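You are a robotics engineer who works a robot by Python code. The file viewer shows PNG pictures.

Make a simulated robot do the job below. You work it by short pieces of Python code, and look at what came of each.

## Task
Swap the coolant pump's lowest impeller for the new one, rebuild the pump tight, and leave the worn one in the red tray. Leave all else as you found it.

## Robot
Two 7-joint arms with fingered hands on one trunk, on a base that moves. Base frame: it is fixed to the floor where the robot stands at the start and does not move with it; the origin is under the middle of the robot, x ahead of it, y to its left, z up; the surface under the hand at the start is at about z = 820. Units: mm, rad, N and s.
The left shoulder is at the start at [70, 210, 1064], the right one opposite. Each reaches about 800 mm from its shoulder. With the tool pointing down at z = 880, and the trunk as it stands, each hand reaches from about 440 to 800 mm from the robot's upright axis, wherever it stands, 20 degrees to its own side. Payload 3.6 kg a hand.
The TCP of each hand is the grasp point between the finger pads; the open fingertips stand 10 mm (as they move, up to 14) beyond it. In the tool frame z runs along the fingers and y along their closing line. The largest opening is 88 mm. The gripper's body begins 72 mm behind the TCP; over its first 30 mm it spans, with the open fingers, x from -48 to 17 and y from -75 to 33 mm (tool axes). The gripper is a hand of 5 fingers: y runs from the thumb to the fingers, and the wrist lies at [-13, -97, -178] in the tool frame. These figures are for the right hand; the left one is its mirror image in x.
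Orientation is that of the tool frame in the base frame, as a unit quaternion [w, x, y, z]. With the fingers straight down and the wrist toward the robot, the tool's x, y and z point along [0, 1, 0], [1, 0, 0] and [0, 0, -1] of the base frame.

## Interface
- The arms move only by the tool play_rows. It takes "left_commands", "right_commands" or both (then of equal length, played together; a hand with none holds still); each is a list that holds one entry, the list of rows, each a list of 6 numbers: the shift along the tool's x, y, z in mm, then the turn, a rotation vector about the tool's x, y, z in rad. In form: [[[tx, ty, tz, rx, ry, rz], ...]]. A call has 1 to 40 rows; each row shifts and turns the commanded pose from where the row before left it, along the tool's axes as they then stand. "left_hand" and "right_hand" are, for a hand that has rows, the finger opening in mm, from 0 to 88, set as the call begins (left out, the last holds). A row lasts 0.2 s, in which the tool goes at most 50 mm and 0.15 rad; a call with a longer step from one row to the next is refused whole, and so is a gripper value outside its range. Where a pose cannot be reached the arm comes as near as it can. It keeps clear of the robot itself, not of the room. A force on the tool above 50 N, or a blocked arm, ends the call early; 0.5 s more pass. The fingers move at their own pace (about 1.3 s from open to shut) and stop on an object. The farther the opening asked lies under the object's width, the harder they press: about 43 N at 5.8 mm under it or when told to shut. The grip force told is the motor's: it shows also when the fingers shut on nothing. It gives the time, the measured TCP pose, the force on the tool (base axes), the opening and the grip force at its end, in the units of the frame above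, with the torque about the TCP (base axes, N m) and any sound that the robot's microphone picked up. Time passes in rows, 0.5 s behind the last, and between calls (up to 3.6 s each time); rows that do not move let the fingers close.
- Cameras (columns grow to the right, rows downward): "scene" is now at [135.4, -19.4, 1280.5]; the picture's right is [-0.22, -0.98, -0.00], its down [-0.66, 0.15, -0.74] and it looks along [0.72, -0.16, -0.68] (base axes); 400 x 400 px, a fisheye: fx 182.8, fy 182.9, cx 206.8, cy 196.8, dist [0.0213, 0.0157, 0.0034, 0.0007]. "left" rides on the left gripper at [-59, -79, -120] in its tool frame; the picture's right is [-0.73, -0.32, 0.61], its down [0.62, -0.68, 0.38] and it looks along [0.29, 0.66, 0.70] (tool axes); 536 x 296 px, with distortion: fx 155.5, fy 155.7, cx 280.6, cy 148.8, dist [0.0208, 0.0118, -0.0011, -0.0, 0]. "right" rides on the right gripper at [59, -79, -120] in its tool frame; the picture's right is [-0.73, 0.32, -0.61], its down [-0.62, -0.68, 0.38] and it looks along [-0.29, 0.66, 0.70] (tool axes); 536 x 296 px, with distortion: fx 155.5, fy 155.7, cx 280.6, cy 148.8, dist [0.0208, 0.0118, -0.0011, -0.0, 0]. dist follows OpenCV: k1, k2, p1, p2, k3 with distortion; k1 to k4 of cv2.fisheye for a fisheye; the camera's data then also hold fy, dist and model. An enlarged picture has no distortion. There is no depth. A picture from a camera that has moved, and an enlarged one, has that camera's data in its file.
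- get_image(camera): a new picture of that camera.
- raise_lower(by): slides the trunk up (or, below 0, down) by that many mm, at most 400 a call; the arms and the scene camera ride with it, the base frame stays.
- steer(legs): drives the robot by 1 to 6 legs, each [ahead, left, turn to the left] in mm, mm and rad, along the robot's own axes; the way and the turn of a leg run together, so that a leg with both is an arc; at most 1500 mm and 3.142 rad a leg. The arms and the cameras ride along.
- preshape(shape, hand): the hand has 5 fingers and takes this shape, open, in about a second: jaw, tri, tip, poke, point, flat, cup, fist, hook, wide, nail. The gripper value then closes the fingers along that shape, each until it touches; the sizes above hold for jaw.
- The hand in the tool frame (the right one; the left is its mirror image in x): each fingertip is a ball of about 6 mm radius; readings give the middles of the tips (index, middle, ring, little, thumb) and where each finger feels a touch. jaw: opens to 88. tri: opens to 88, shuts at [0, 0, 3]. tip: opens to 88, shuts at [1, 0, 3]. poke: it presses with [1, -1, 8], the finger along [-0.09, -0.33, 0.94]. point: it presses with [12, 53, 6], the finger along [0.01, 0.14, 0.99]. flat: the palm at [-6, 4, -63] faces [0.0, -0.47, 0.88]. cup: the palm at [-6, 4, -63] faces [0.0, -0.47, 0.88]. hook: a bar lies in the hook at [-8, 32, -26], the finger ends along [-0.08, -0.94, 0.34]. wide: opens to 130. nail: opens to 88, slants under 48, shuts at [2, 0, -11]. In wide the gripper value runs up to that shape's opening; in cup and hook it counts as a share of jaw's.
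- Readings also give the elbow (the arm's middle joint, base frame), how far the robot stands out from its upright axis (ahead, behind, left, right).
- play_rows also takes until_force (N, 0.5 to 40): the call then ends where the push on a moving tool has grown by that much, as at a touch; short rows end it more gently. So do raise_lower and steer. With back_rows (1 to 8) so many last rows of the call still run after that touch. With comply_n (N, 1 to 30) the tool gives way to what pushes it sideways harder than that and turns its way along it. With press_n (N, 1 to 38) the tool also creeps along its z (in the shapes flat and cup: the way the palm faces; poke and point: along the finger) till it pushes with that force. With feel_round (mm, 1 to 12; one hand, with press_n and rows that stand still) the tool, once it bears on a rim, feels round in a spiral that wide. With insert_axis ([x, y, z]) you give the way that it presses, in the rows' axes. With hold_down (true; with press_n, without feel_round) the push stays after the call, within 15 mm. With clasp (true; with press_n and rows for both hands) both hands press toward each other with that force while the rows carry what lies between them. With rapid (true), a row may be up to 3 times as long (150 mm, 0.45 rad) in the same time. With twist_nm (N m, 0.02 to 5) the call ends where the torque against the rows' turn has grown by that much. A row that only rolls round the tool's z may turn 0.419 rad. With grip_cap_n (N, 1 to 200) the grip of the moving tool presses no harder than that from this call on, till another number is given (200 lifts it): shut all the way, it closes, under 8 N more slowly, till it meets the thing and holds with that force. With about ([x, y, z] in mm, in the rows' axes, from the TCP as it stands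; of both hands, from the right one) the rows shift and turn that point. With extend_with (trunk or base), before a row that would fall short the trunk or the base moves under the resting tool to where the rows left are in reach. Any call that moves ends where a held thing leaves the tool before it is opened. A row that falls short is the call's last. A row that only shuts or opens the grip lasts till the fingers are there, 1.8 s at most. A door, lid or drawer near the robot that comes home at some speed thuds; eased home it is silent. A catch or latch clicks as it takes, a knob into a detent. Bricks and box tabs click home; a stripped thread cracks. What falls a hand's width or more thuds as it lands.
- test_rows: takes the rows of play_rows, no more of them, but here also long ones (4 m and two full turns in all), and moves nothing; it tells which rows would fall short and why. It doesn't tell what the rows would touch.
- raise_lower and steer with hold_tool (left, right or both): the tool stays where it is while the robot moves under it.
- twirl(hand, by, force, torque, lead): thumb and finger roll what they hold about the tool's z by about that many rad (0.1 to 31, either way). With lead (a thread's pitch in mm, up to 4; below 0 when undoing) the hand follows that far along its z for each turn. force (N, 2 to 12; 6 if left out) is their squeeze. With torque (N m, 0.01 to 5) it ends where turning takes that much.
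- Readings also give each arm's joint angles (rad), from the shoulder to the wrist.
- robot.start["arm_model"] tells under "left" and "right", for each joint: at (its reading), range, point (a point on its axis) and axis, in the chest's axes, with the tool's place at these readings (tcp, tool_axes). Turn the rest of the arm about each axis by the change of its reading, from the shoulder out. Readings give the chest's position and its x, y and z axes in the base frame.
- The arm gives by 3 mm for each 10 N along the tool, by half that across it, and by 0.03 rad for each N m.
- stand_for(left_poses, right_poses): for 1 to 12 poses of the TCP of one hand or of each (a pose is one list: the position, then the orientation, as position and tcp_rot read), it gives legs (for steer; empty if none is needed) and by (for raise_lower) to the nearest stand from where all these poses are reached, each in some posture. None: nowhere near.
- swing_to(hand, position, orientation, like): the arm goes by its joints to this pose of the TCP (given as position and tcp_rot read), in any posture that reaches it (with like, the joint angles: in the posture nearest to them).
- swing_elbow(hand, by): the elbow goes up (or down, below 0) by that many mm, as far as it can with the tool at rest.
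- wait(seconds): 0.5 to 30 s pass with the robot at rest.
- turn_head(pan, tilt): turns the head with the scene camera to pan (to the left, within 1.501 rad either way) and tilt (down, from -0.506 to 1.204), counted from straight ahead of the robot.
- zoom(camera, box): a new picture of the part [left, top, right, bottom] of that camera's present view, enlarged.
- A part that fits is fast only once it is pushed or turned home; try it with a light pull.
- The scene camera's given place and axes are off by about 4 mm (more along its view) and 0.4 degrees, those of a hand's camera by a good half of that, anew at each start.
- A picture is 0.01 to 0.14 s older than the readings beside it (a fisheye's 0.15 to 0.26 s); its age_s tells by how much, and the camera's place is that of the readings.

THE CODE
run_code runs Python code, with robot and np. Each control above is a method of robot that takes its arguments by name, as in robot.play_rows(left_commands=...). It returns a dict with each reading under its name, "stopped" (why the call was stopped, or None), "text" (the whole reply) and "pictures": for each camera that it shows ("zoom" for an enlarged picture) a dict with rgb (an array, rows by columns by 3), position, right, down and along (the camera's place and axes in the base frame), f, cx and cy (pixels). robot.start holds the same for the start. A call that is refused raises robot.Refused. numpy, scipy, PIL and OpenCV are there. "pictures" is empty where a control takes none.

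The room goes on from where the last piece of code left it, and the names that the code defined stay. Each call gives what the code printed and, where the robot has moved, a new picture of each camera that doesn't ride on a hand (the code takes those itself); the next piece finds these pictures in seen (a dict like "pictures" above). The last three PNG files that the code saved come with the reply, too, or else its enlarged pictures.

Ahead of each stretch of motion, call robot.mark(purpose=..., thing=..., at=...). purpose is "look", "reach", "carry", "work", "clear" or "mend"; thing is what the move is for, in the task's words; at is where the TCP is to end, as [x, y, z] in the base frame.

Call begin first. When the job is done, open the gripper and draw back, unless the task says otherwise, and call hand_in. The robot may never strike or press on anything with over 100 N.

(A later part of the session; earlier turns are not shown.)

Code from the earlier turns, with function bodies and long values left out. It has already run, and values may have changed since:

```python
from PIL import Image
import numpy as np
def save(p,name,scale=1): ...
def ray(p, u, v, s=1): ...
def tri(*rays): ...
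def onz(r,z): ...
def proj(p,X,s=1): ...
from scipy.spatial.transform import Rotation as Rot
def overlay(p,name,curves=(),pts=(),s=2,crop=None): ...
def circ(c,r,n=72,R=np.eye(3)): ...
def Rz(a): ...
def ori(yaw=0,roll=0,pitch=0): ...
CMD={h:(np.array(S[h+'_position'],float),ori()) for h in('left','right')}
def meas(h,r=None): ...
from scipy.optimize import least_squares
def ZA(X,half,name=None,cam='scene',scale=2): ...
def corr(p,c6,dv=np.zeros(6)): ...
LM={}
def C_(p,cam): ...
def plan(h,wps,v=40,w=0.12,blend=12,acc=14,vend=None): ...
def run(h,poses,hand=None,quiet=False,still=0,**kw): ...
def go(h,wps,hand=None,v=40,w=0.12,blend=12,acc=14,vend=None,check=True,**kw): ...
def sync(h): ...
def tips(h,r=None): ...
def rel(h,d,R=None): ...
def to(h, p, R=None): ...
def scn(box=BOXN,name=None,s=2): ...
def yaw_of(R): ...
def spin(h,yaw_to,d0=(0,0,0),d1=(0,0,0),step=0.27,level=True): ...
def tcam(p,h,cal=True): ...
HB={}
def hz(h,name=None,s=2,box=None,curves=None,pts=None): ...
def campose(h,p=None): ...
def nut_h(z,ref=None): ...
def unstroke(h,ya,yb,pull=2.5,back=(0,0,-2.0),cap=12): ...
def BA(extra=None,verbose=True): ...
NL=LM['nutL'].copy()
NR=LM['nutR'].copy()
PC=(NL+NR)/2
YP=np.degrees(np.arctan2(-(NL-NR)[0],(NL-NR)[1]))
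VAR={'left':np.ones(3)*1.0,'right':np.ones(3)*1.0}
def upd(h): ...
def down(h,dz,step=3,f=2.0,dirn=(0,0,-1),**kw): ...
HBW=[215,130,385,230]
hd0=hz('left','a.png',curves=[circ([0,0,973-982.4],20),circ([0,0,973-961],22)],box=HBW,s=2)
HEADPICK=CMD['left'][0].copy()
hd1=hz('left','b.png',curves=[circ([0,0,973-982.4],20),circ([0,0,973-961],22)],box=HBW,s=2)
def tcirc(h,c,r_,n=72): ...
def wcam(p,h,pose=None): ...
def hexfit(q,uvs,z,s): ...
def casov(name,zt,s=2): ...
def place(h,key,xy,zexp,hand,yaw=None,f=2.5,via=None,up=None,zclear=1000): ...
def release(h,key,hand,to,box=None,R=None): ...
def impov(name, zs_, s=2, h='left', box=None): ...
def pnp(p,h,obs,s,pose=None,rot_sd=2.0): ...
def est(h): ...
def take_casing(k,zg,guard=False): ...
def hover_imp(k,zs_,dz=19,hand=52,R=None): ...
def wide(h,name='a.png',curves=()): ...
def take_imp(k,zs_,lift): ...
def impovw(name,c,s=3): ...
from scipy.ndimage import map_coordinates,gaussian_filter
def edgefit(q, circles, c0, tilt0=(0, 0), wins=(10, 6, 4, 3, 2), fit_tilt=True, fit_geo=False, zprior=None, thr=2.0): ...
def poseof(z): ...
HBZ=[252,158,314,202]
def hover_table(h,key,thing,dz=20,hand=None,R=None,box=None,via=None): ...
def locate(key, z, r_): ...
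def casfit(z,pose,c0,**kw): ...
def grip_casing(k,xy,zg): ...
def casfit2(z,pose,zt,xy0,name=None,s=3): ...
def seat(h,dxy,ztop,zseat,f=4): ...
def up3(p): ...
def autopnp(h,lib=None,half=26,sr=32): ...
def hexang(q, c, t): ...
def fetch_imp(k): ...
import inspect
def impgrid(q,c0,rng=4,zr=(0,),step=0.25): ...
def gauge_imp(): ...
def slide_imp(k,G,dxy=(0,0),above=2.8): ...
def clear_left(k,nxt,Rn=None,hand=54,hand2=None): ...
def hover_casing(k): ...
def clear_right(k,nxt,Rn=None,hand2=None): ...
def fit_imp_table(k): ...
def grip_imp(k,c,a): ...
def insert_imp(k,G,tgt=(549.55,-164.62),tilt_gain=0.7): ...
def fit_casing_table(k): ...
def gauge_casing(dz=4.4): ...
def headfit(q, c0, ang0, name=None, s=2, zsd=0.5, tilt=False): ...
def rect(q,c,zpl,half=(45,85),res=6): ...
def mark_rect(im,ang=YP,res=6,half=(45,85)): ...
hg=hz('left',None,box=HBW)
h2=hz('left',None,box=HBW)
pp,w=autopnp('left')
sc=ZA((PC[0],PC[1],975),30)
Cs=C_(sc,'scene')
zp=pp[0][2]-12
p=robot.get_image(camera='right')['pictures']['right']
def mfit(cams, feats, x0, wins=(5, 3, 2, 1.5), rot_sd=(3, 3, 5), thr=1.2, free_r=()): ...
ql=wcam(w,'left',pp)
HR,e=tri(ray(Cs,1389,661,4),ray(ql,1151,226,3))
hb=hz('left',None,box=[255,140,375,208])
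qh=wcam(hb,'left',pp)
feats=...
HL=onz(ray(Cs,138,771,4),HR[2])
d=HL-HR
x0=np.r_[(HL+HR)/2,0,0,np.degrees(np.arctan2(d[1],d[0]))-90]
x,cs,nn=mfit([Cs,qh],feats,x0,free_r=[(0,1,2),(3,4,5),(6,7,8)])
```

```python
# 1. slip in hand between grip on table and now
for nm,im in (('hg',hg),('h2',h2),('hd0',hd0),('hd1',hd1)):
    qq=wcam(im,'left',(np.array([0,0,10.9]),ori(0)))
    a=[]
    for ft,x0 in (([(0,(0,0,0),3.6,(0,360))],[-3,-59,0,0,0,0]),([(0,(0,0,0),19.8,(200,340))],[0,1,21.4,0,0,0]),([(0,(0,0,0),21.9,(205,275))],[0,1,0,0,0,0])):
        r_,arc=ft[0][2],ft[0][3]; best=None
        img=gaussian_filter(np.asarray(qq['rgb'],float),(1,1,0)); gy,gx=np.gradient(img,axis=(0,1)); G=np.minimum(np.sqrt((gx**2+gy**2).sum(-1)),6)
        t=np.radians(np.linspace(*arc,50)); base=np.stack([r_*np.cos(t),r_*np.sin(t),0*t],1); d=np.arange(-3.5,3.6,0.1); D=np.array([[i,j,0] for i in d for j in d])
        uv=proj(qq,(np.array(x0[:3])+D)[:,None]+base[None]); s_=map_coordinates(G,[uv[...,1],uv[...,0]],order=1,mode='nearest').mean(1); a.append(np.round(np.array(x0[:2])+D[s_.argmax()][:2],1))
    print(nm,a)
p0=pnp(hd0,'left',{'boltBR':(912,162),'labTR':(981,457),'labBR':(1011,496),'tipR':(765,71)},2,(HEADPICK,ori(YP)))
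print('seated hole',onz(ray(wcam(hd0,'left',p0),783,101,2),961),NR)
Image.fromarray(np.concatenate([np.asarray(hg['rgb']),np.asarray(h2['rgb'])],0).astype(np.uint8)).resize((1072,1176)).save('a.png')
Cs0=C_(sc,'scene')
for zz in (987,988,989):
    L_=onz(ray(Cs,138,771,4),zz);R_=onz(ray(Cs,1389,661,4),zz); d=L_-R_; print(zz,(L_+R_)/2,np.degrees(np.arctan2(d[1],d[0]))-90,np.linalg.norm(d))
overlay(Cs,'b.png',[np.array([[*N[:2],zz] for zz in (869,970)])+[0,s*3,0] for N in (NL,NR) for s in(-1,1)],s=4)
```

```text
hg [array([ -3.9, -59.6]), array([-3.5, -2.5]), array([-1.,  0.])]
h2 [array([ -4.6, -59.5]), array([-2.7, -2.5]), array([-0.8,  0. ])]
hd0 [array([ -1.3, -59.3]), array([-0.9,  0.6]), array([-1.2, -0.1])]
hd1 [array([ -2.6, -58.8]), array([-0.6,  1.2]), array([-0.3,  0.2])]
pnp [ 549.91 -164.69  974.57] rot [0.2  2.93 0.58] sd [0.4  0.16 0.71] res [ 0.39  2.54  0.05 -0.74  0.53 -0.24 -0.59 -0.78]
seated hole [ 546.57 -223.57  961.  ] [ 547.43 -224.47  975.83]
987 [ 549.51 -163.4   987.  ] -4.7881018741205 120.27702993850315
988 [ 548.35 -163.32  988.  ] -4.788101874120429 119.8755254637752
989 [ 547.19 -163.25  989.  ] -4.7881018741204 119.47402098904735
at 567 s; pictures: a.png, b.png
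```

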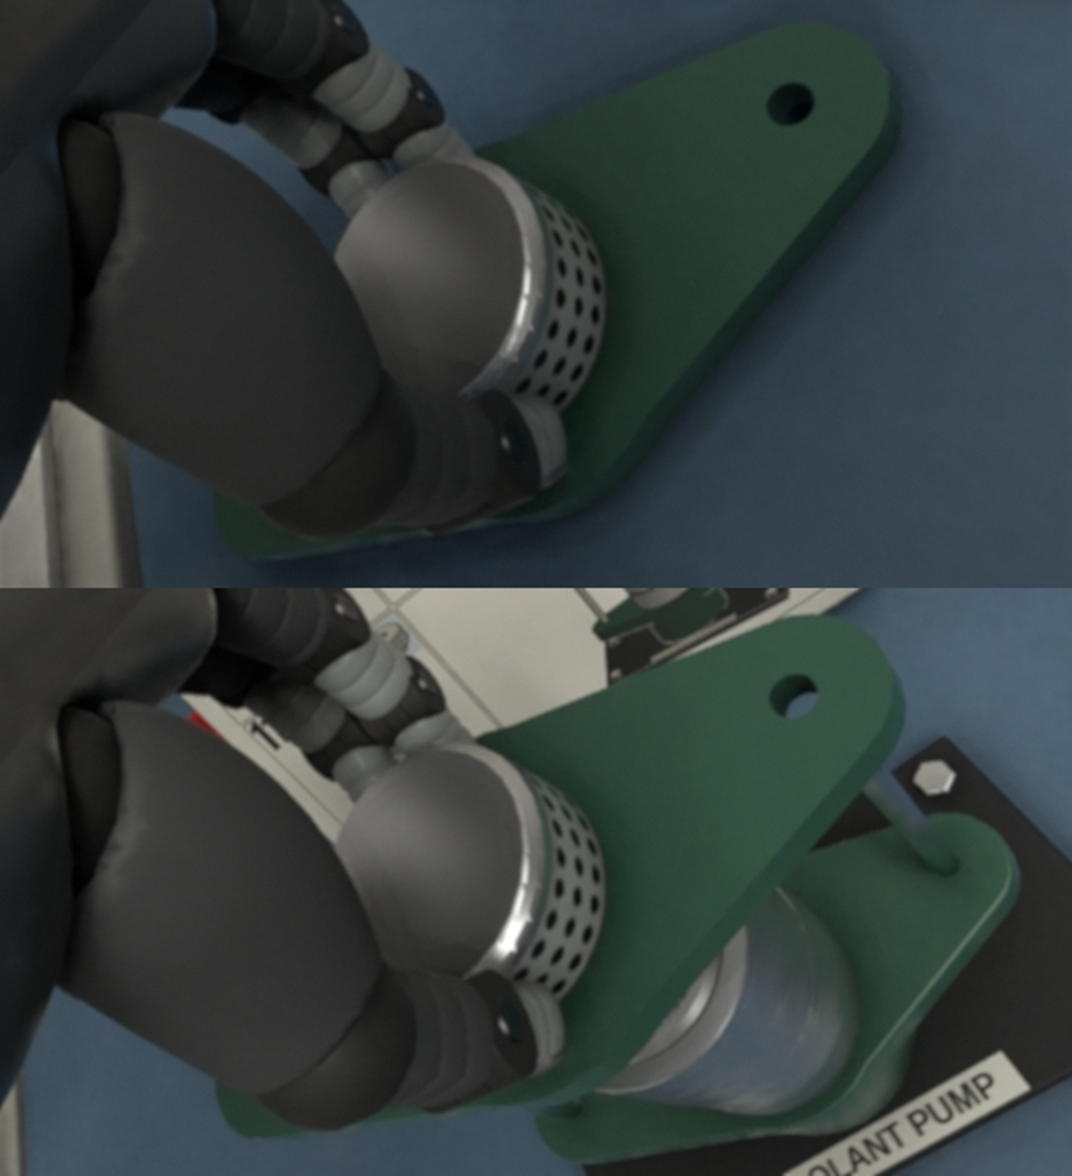

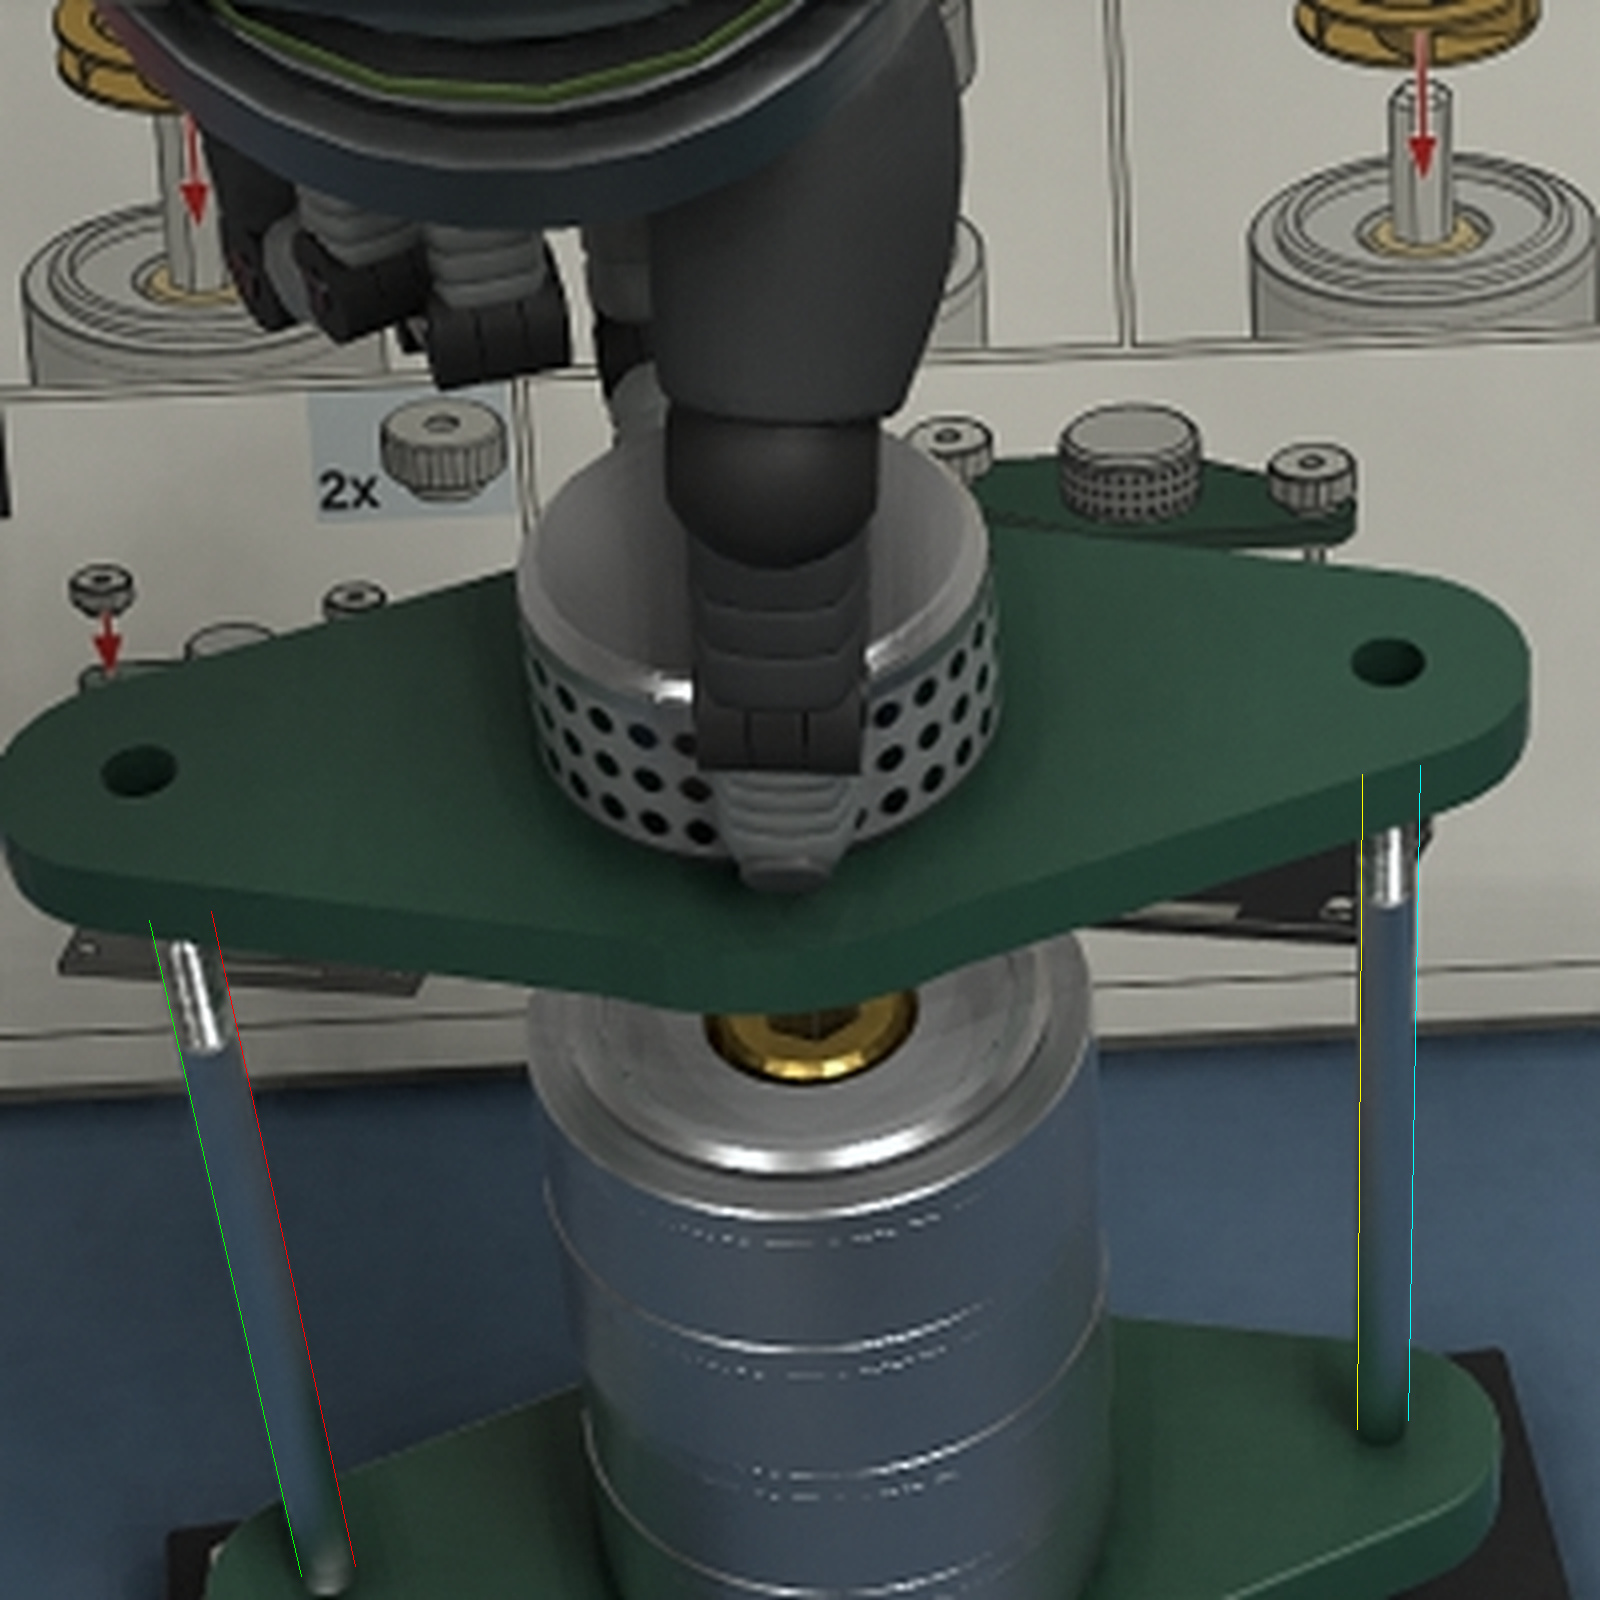

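```python
P,R=CMD['left']; T=P+np.array([0.8,-0.8,0]); R2=Rz(2.7)@R
r=run('left',[(P+[0.5,-0.5,-1],Rz(1.7)@R),(T-[0,0,2.2],R2),(T-[0,0,3],R2)],until_force=3)
def holes_scene(zg,name='a.png'):
    sc=ZA((PC[0],PC[1],975),30); Cs=C_(sc,'scene'); out=[]
    img=gaussian_filter(np.asarray(Cs['rgb'],float),(0.8,0.8,0)); gy,gx=np.gradient(img,axis=(0,1)); G=np.minimum(np.sqrt((gx**2+gy**2).sum(-1)),8)
    t=np.linspace(0,2*np.pi,50); base=np.stack([3.6*np.cos(t),3.6*np.sin(t),0*t],1); d=np.arange(-4,4.05,0.1); D=np.array([[i,j,0] for i in d for j in d])
    for N in (NL,NR):
        c=np.array([N[0],N[1],zg]); uv=proj(Cs,(c+D)[:,None]+base[None]); s_=map_coordinates(G,[uv[...,1],uv[...,0]],order=1,mode='nearest').mean(1); out.append(c+D[s_.argmax()])
    overlay(Cs,name,[circ(o,3.6) for o in out]+[circ([*N[:2],970],2.5) for N in(NL,NR)],s=3)
    d=out[0]-out[1]; print('L',out[0][:2]-np.array(NL[:2]),'R',out[1][:2]-np.array(NR[:2]),'len',np.linalg.norm(d)); return out
o=holes_scene(984.8)
pp2,w2=autopnp('left'); print(onz(ray(wcam(w2,'left',pp2),1151,226,3),pp2[0][2]-10.9))
```

```text
t 567.9 stopped: None
left [ 549.  -165.   997.7] dev [-1.67 -0.   -1.08] rot [ 0.2  0.5 -0.4] F [-0.4, 0.5, -1.6] T [0.03, 0.01, 0.0] w 31.1 gf 21.9
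  | left_fingertips: [[-6.7, 21.6, 3.1], [7.1, 22.5, 2.6], [21.0, -5.3, -55.2], [30.8, -4.7, -58.7], [-0.4, -25.9, 3.5]]
  | left_touch: [[-6.9, 18.8, 3.3], [6.2, 20.1, 2.7], -, -, [0.9, -22.8, 3.0]]
  | left joints allow a turn about the tool's z of: [2.269, -0.873]
L [1.6 0.6] R [0.8 0.4] len 120.19174068635597
{'boltBR': (np.int64(1352), np.int64(340)), 'labTR': (np.int64(1426), np.int64(715)), 'labBR': (np.int64(1464), np.int64(766))}
pnp [ 551.12 -164.67  996.72] rot [ 0.01 -0.02  0.23] sd [0.46 0.4  1.55] res [-0.25  0.18  0.37 -0.18 -0.13  0.03]
[ 546.14 -223.92  985.82]
at 568 s; pictures: scene, a.png
```

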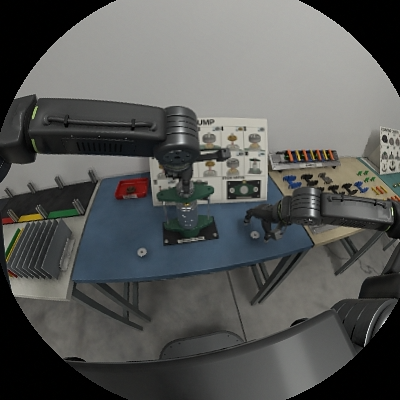

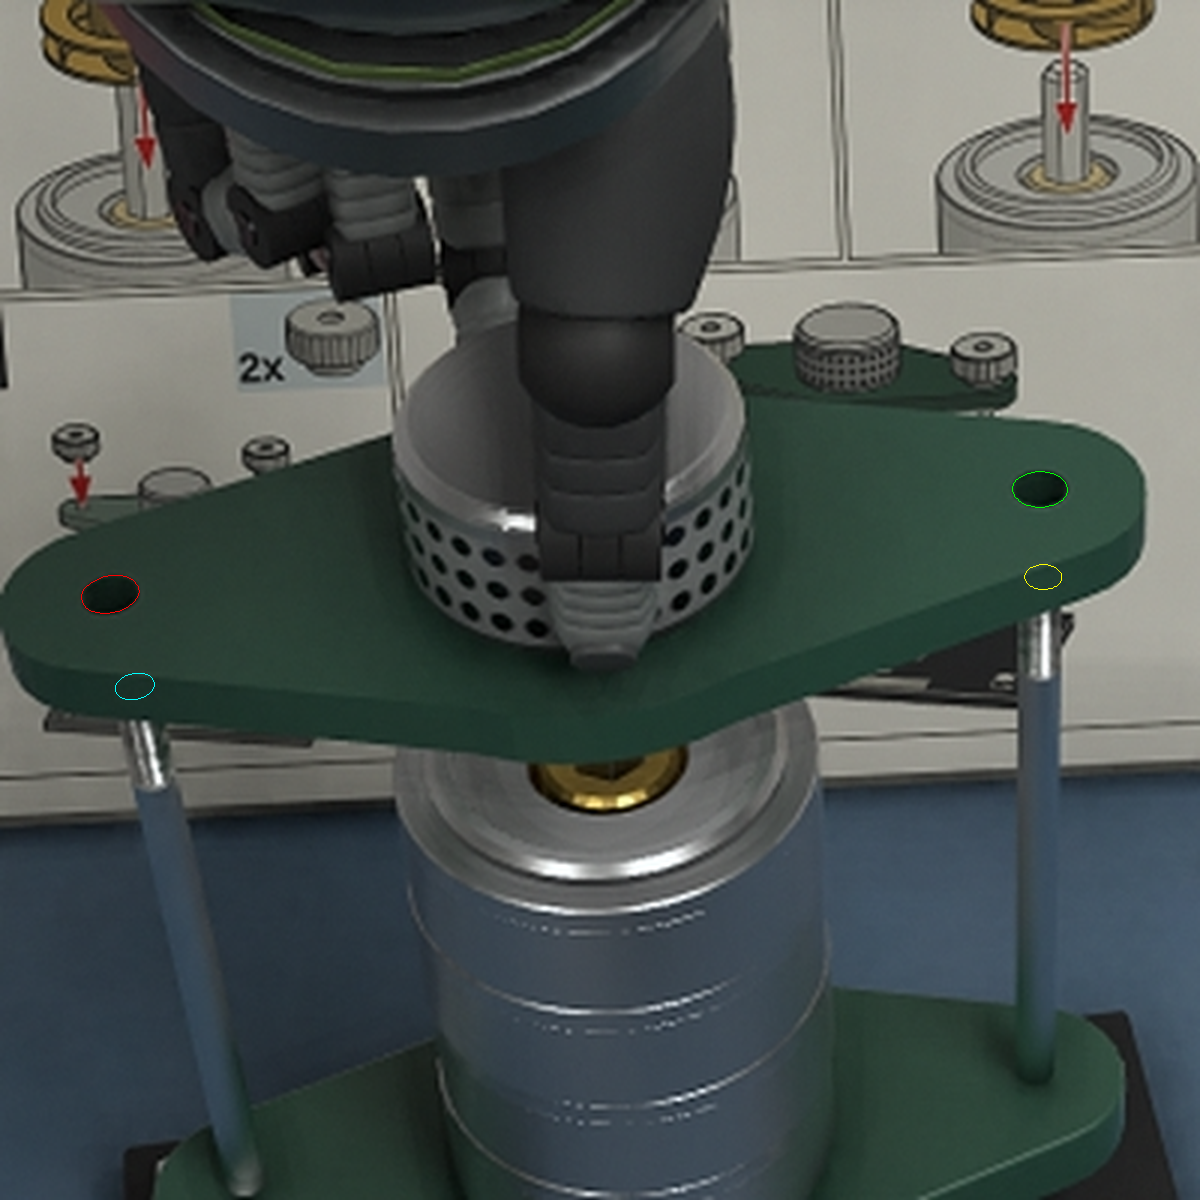

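```python
P,R=CMD['left']; T=P+np.array([-0.2,-0.2,0]); R2=Rz(0.35)@R
zs=list(P[2]-1.5*np.arange(1,7))+list(P[2]-9-2.5*np.arange(1,6))+list(P[2]-21.5-1.5*np.arange(1,7))
r=run('left',[(np.array([T[0],T[1],z_]),R2) for z_ in zs],until_force=5)
if r['stopped']: CMD['left']=(np.array([T[0],T[1],est('left')[2]]),R2); VAR['left'][2]=0.7
print(CMD['left'][0],zs[-1])
sc=ZA((PC[0],PC[1],960),32); overlay(C_(sc,'scene'),'a.png',[circ([*N[:2],961],3.6) for N in (NL,NR)]+[circ([*PC[:2],982.4],19.8)],s=3)
hz('left','b.png',box=HBW)
```

```text
t 571.9 stopped: stopped in row 17 (left hand): the force on the tool changed by as much as was asked; the commanded pose now lies on the row's line, as far along as the tool got
left [ 550.2 -165.   970.3] dev [0. 0. 0.] rot [0. 0. 0.] F [-0.1, -0.7, 0.6] T [-0.03, -0.05, -0.05] w 31.1 gf 22.5
  | left_fingertips: [[-6.7, 21.6, 3.1], [7.1, 22.5, 2.6], [21.0, -5.3, -55.2], [30.8, -4.7, -58.7], [-0.4, -25.9, 3.5]]
  | left_touch: [[-7.3, 19.1, 3.2], [6.2, 19.6, 3.5], -, -, [1.2, -22.8, 2.0]]
  | left joints allow a turn about the tool's z of: [2.269, -0.873]
  | stopped in row 17 (left hand): the force on the tool changed by as much as was asked; the commanded pose now lies on the row's line, as far along as the tool got
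[ 550.47 -165.2   972.79] 968.2808340045666
at 572 s; pictures: scene, a.png, b.png
```

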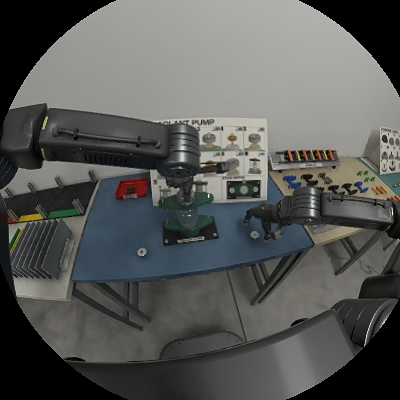

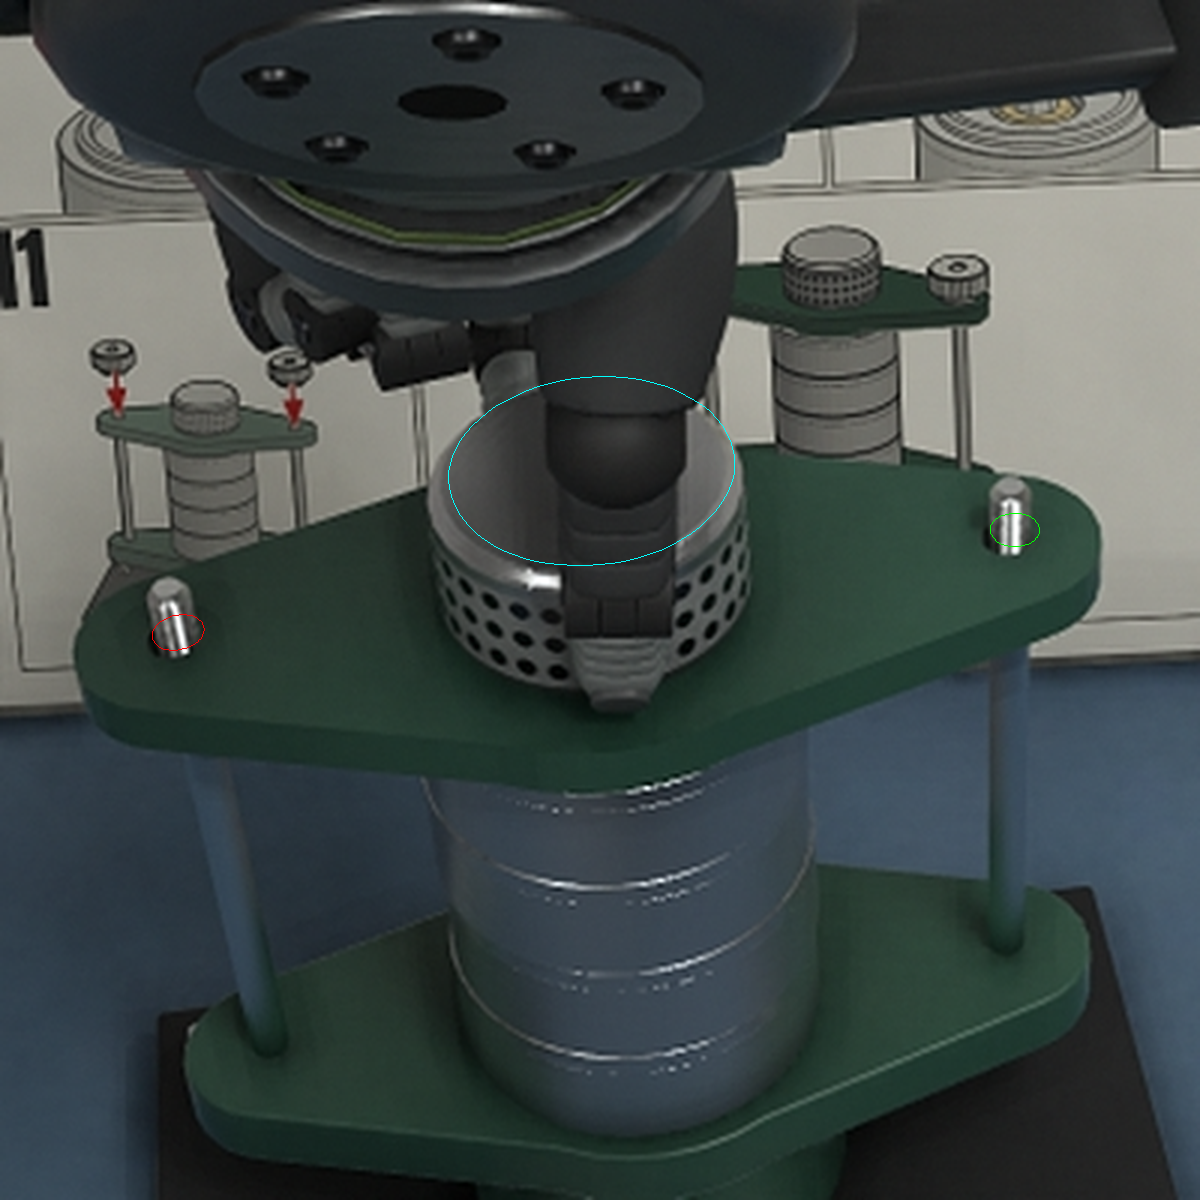

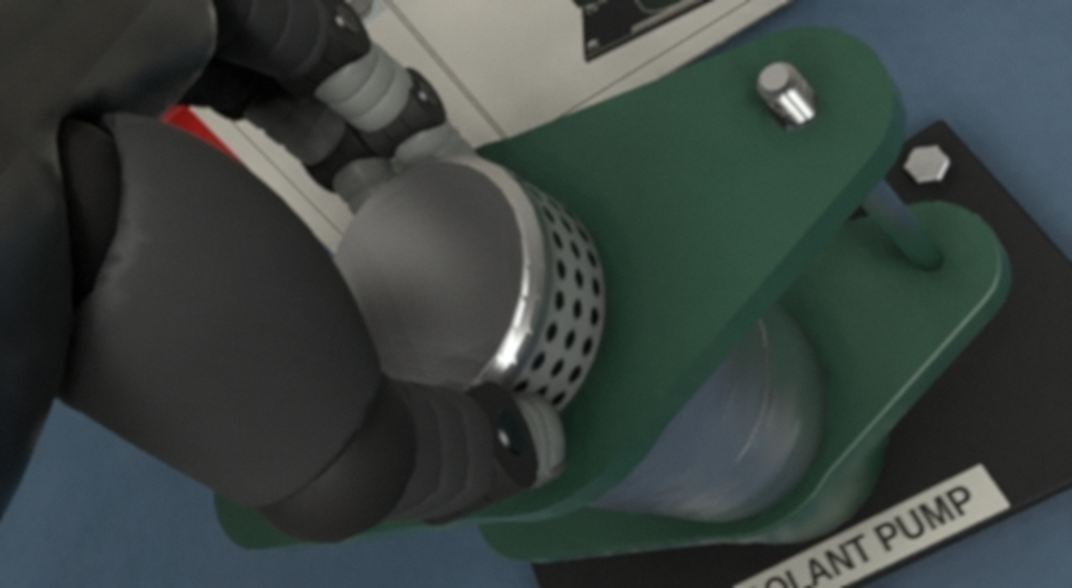

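```python
robot.mark(purpose="clear",thing="head plate",at=[490,-15.5,860])
r=run('left',[],hand=60,still=1,quiet=True)
P,R=CMD['left']
r=go('left',[((P[0],P[1],1008),R),((535,-70,1012),R),((490,-15.5,950),ori(10)),((490,-15.5,860),ori(15))],blend=14,quiet=True); upd('left')
def nutfit(h,c0,name=None,box=None,pose=None,zr=(-2,-1,0,1,2),rng=5,tilt=False,img=None):
    z=img or hz(h,None,box=box or HB[h]); q=wcam(z,h,pose or (CMD[h][0],meas(h)[1]))
    im=gaussian_filter(np.asarray(q['rgb'],float),(1,1,0)); gy,gx=np.gradient(im,axis=(0,1)); G=np.minimum(np.sqrt((gx**2+gy**2).sum(-1)),8)
    t=np.linspace(0,2*np.pi,50,endpoint=False); ring=lambda r_:np.stack([r_*np.cos(t),r_*np.sin(t),0*t],1); base=np.r_[ring(3.0),ring(12.8)]
    d=np.arange(-rng,rng+0.01,0.2); D=np.array([[a,b,c] for a in d for b in d for c in zr])
    uv=proj(q,(np.array(c0)+D)[:,None]+base[None]); s_=map_coordinates(G,[uv[...,1],uv[...,0]],order=1,mode='nearest').mean(1); c=np.array(c0)+D[s_.argmax()]
    if name: overlay(q,name,[circ(c,3.0),circ(c,12.8),circ(c-[0,0,9.5],13.5)],s=2)
    return c,q
cL,_=nutfit('left',[490,-15.5,838.4],'a.png',zr=(0,)); cR,_=nutfit('right',[478,-355,837.6],'b.png',zr=(0,)); print(cL,CMD['left'][0],est('left'),cR,CMD['right'][0],est('right'))
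sc=ZA((PC[0],PC[1],930),36); SEAT=sc; save(sc,'c.png',3)
```

```text
[488.8 -14.5 838.4] [490.58 -15.62 860.57] [492.34 -15.99 860.95] [ 478.4 -353.6  837.6] [ 478.25 -355.28  856.99] [ 479.43 -356.47  856.85]
at 576 s; pictures: scene, a.png, b.png, c.png
```

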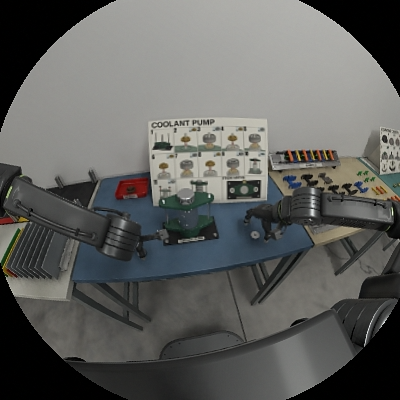

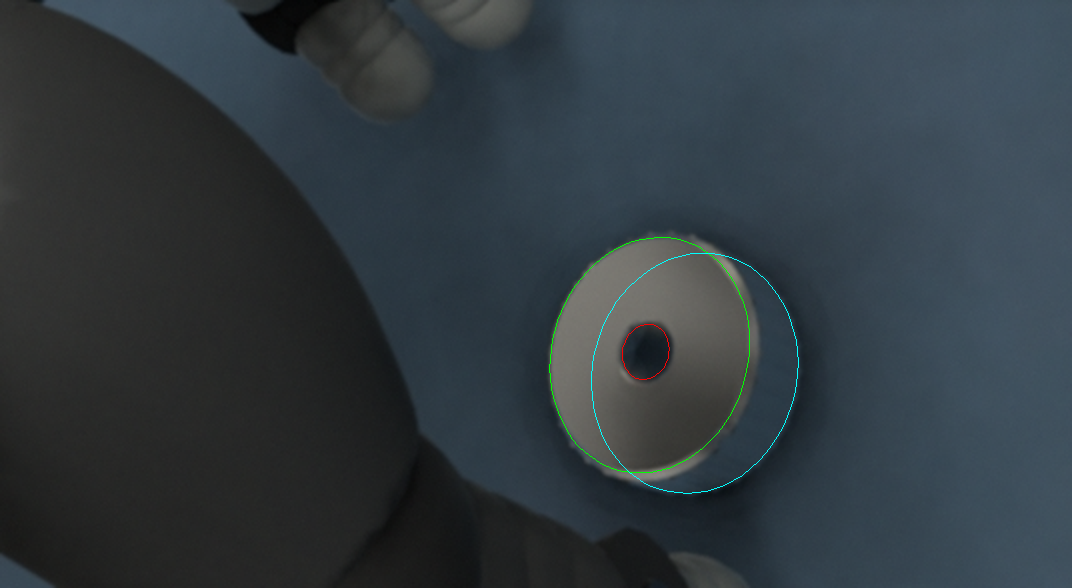

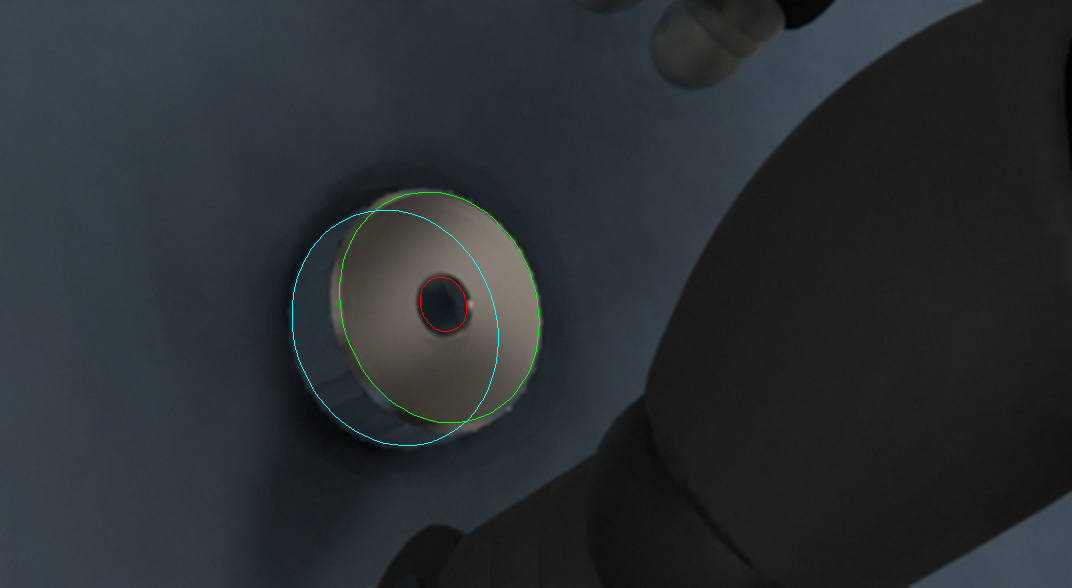

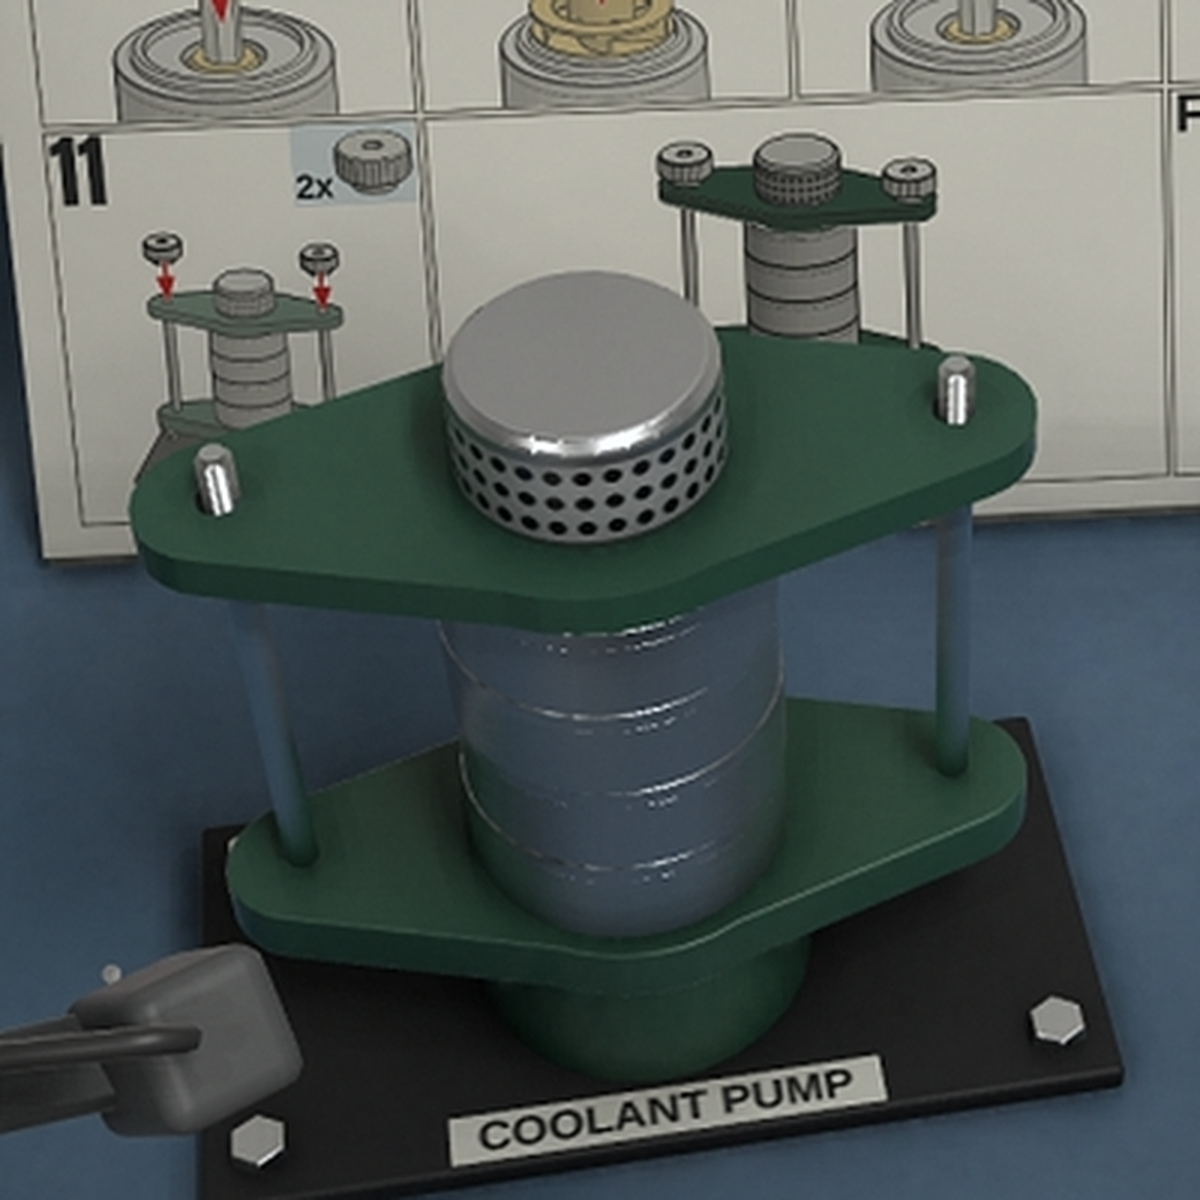

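```python
robot.mark(purpose="reach",thing="left thumb nut",at=[489.2,-14.4,836.4])
r=go('left',[((489.2,-14.4,836.4),ori(15))],hand=40,v=9,acc=5,quiet=True); upd('left')
r=run('left',[],hand=0,still=2,grip_cap_n=12,quiet=True); print(r['left_mean force'],r['left_touch'],r['left_grip_width'],r['left_fingertips'])
tt=r['left_touch']; assert all(tt[i] is not None for i in(0,1,4))
ng=hz('left','a.png',box=HBZ)
robot.mark(purpose="carry",thing="left thumb nut",at=[NL[0],NL[1],978])
P=CMD['left'][0]
r=go('left',[((P[0],P[1],900),None),((510,-40,1008),ori(40)),((NL[0]-3,NL[1]+5,1008),ori(62)),((NL[0],NL[1],1003),None),((NL[0],NL[1],992),None)],blend=14,vend=8); upd('left')
w=hz('left','b.png',box=[200,120,400,232],s=3)
sc=ZA((NL[0],NL[1],980),14,'c.png',scale=2)
```

```text
[0.06, -0.03, 0.2] [[-4.8, 12.1, 4.1], [4.5, 10.7, 3.4], None, None, [0.9, -14.0, 2.8]] 19.7 [[-7.2, 15.0, 4.3], [7.2, 15.6, 4.0], [21.2, -6.5, -48.7], [30.3, -7.1, -53.9], [-0.4, -18.0, 2.7]]
t 582.2 stopped: None
left [ 551.9 -104.4  989. ] dev [-0.26  0.21 -3.  ] rot [ 0.   0.1 -0.1] F [0.1, 0.2, -1.5] T [0.01, -0.04, 0.01] w 17.4 gf 8.8
  | left_fingertips: [[-8.3, 14.6, 3.7], [8.5, 14.4, 3.3], [21.0, -3.3, -55.2], [31.5, -5.4, -59.1], [-0.4, -18.0, 2.7]]
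  | left_touch: [[-5.8, 10.9, 4.4], [5.7, 10.7, 3.3], -, -, [-0.1, -13.7, 3.4]]
  | left joints allow a turn about the tool's z of: [3.316, -0.175]
at 582 s; pictures: scene, a.png, b.png, c.png
```

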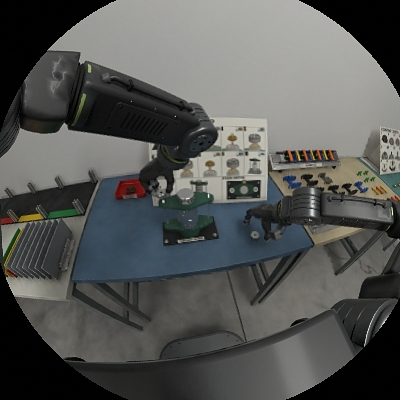

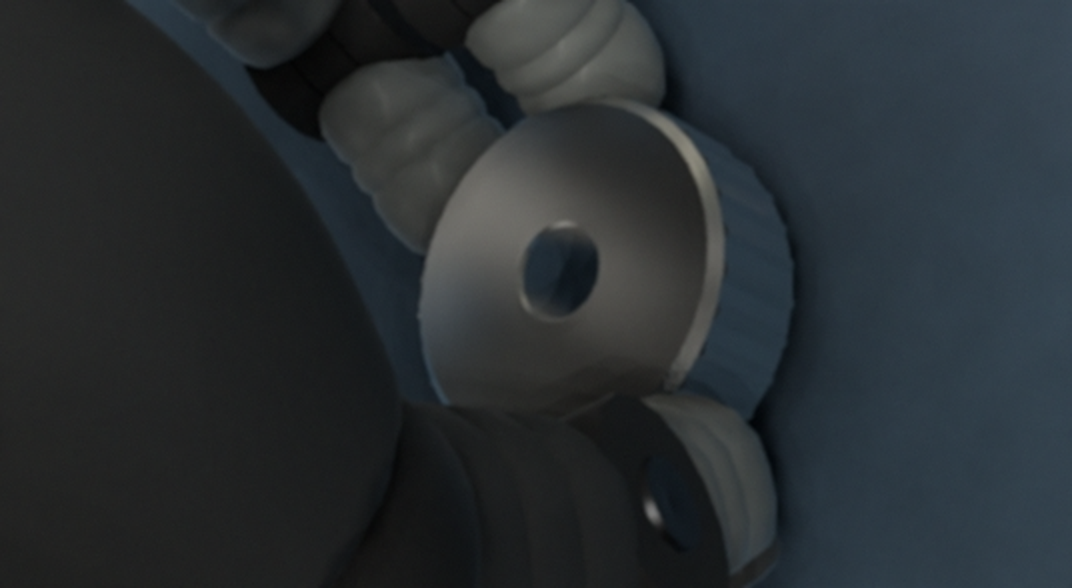

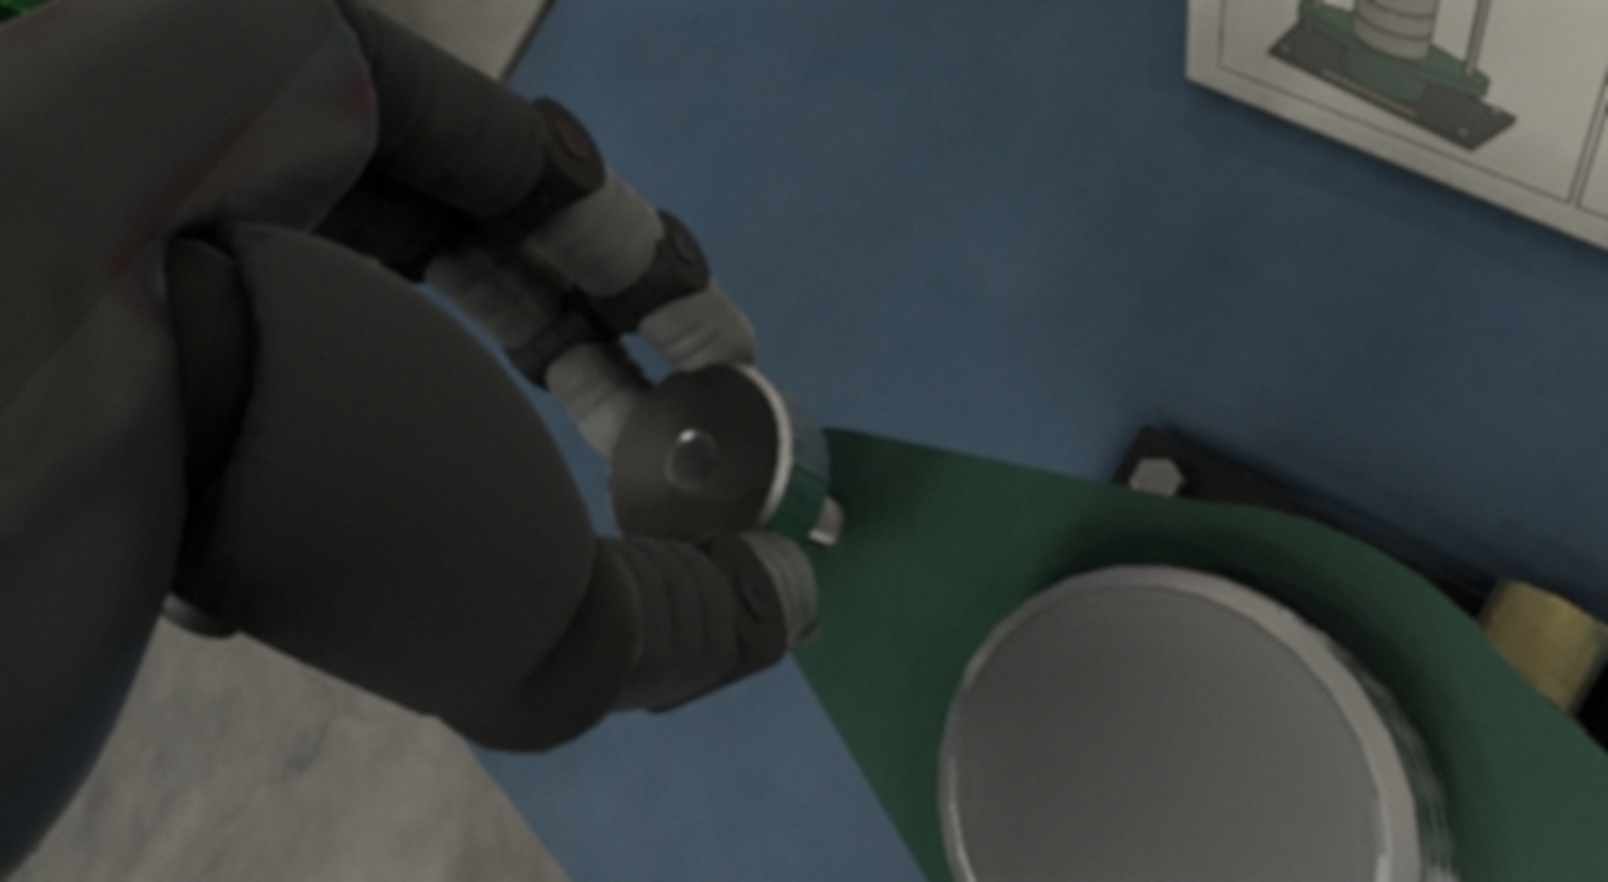

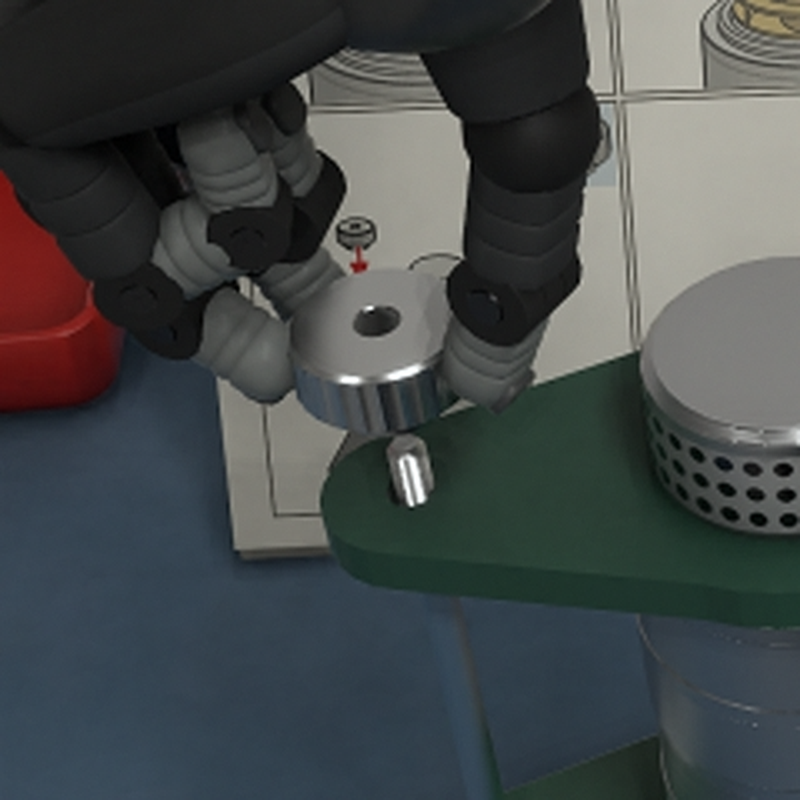

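```python
Cq=C_(SEAT,'scene')
xs,cs,nn=mfit([Cq],[(0,(0,0,0),19.9,(0,360))],np.array([549.3,-164.3,982.2,0,0,0]),rot_sd=(1e-3,1e-3,1e-3),wins=(3,2,1.5)); print('strainer free z',xs,nn)
tL=onz(ray(Cq,213,453,3),970); tR=onz(ray(Cq,956,362,3),970); print(tL,tR)
def circ_on(q,r_,c0,arc=(0,360),wins=(4,3,2,1.5)):
    c,t,g,cs,nn=edgefit(q,[(r_,0,arc)] if arc!=(0,360) else [(r_,0)],c0,fit_tilt=False,wins=wins,zprior=(c0[2],0.001),thr=1.0); return c,cs,nn
for r_ in (19.6,19.9,20.2):
    c,t,g,cs,nn=edgefit(Cq,[(r_,0)],[549.3,-164.3,982.0],fit_tilt=False,wins=(3,2,1.5),zprior=(982,0.001),thr=1.0); print(r_,c,nn)
overlay(Cq,'a.png',cs,s=3,crop=(400,230,780,560))
pose=(CMD['left'][0],meas('left')[1]); ql=wcam(w,'left',pose)
overlay(ql,'b.png',[circ(c,19.9),circ([*NL[:2],961],3.5),circ([*NL[:2],970],2.5)],[LM['boltBL']],s=3)
print(CMD['left'][0],est('left'))
print(tri(ray(C_(sc,'scene'),377,319,2),ray(ql,691,458,3)))
```

```text
strainer free z [ 544.53 -163.55  985.71    0.      0.      0.  ] [40]
[ 551.05 -104.92  970.  ] [ 546.72 -224.08  970.  ]
19.6 [ 548.82 -163.38  982.  ] [139]
19.9 [ 548.72 -163.73  982.  ] [142]
20.2 [ 548.75 -163.84  982.  ] [148]
[ 552.45 -104.49  991.52] [ 553.34 -104.13  990.54]
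(array([ 553.1 , -104.68,  993.55]), [0.2, 0.2])
at 582 s; pictures: a.png, b.png
```

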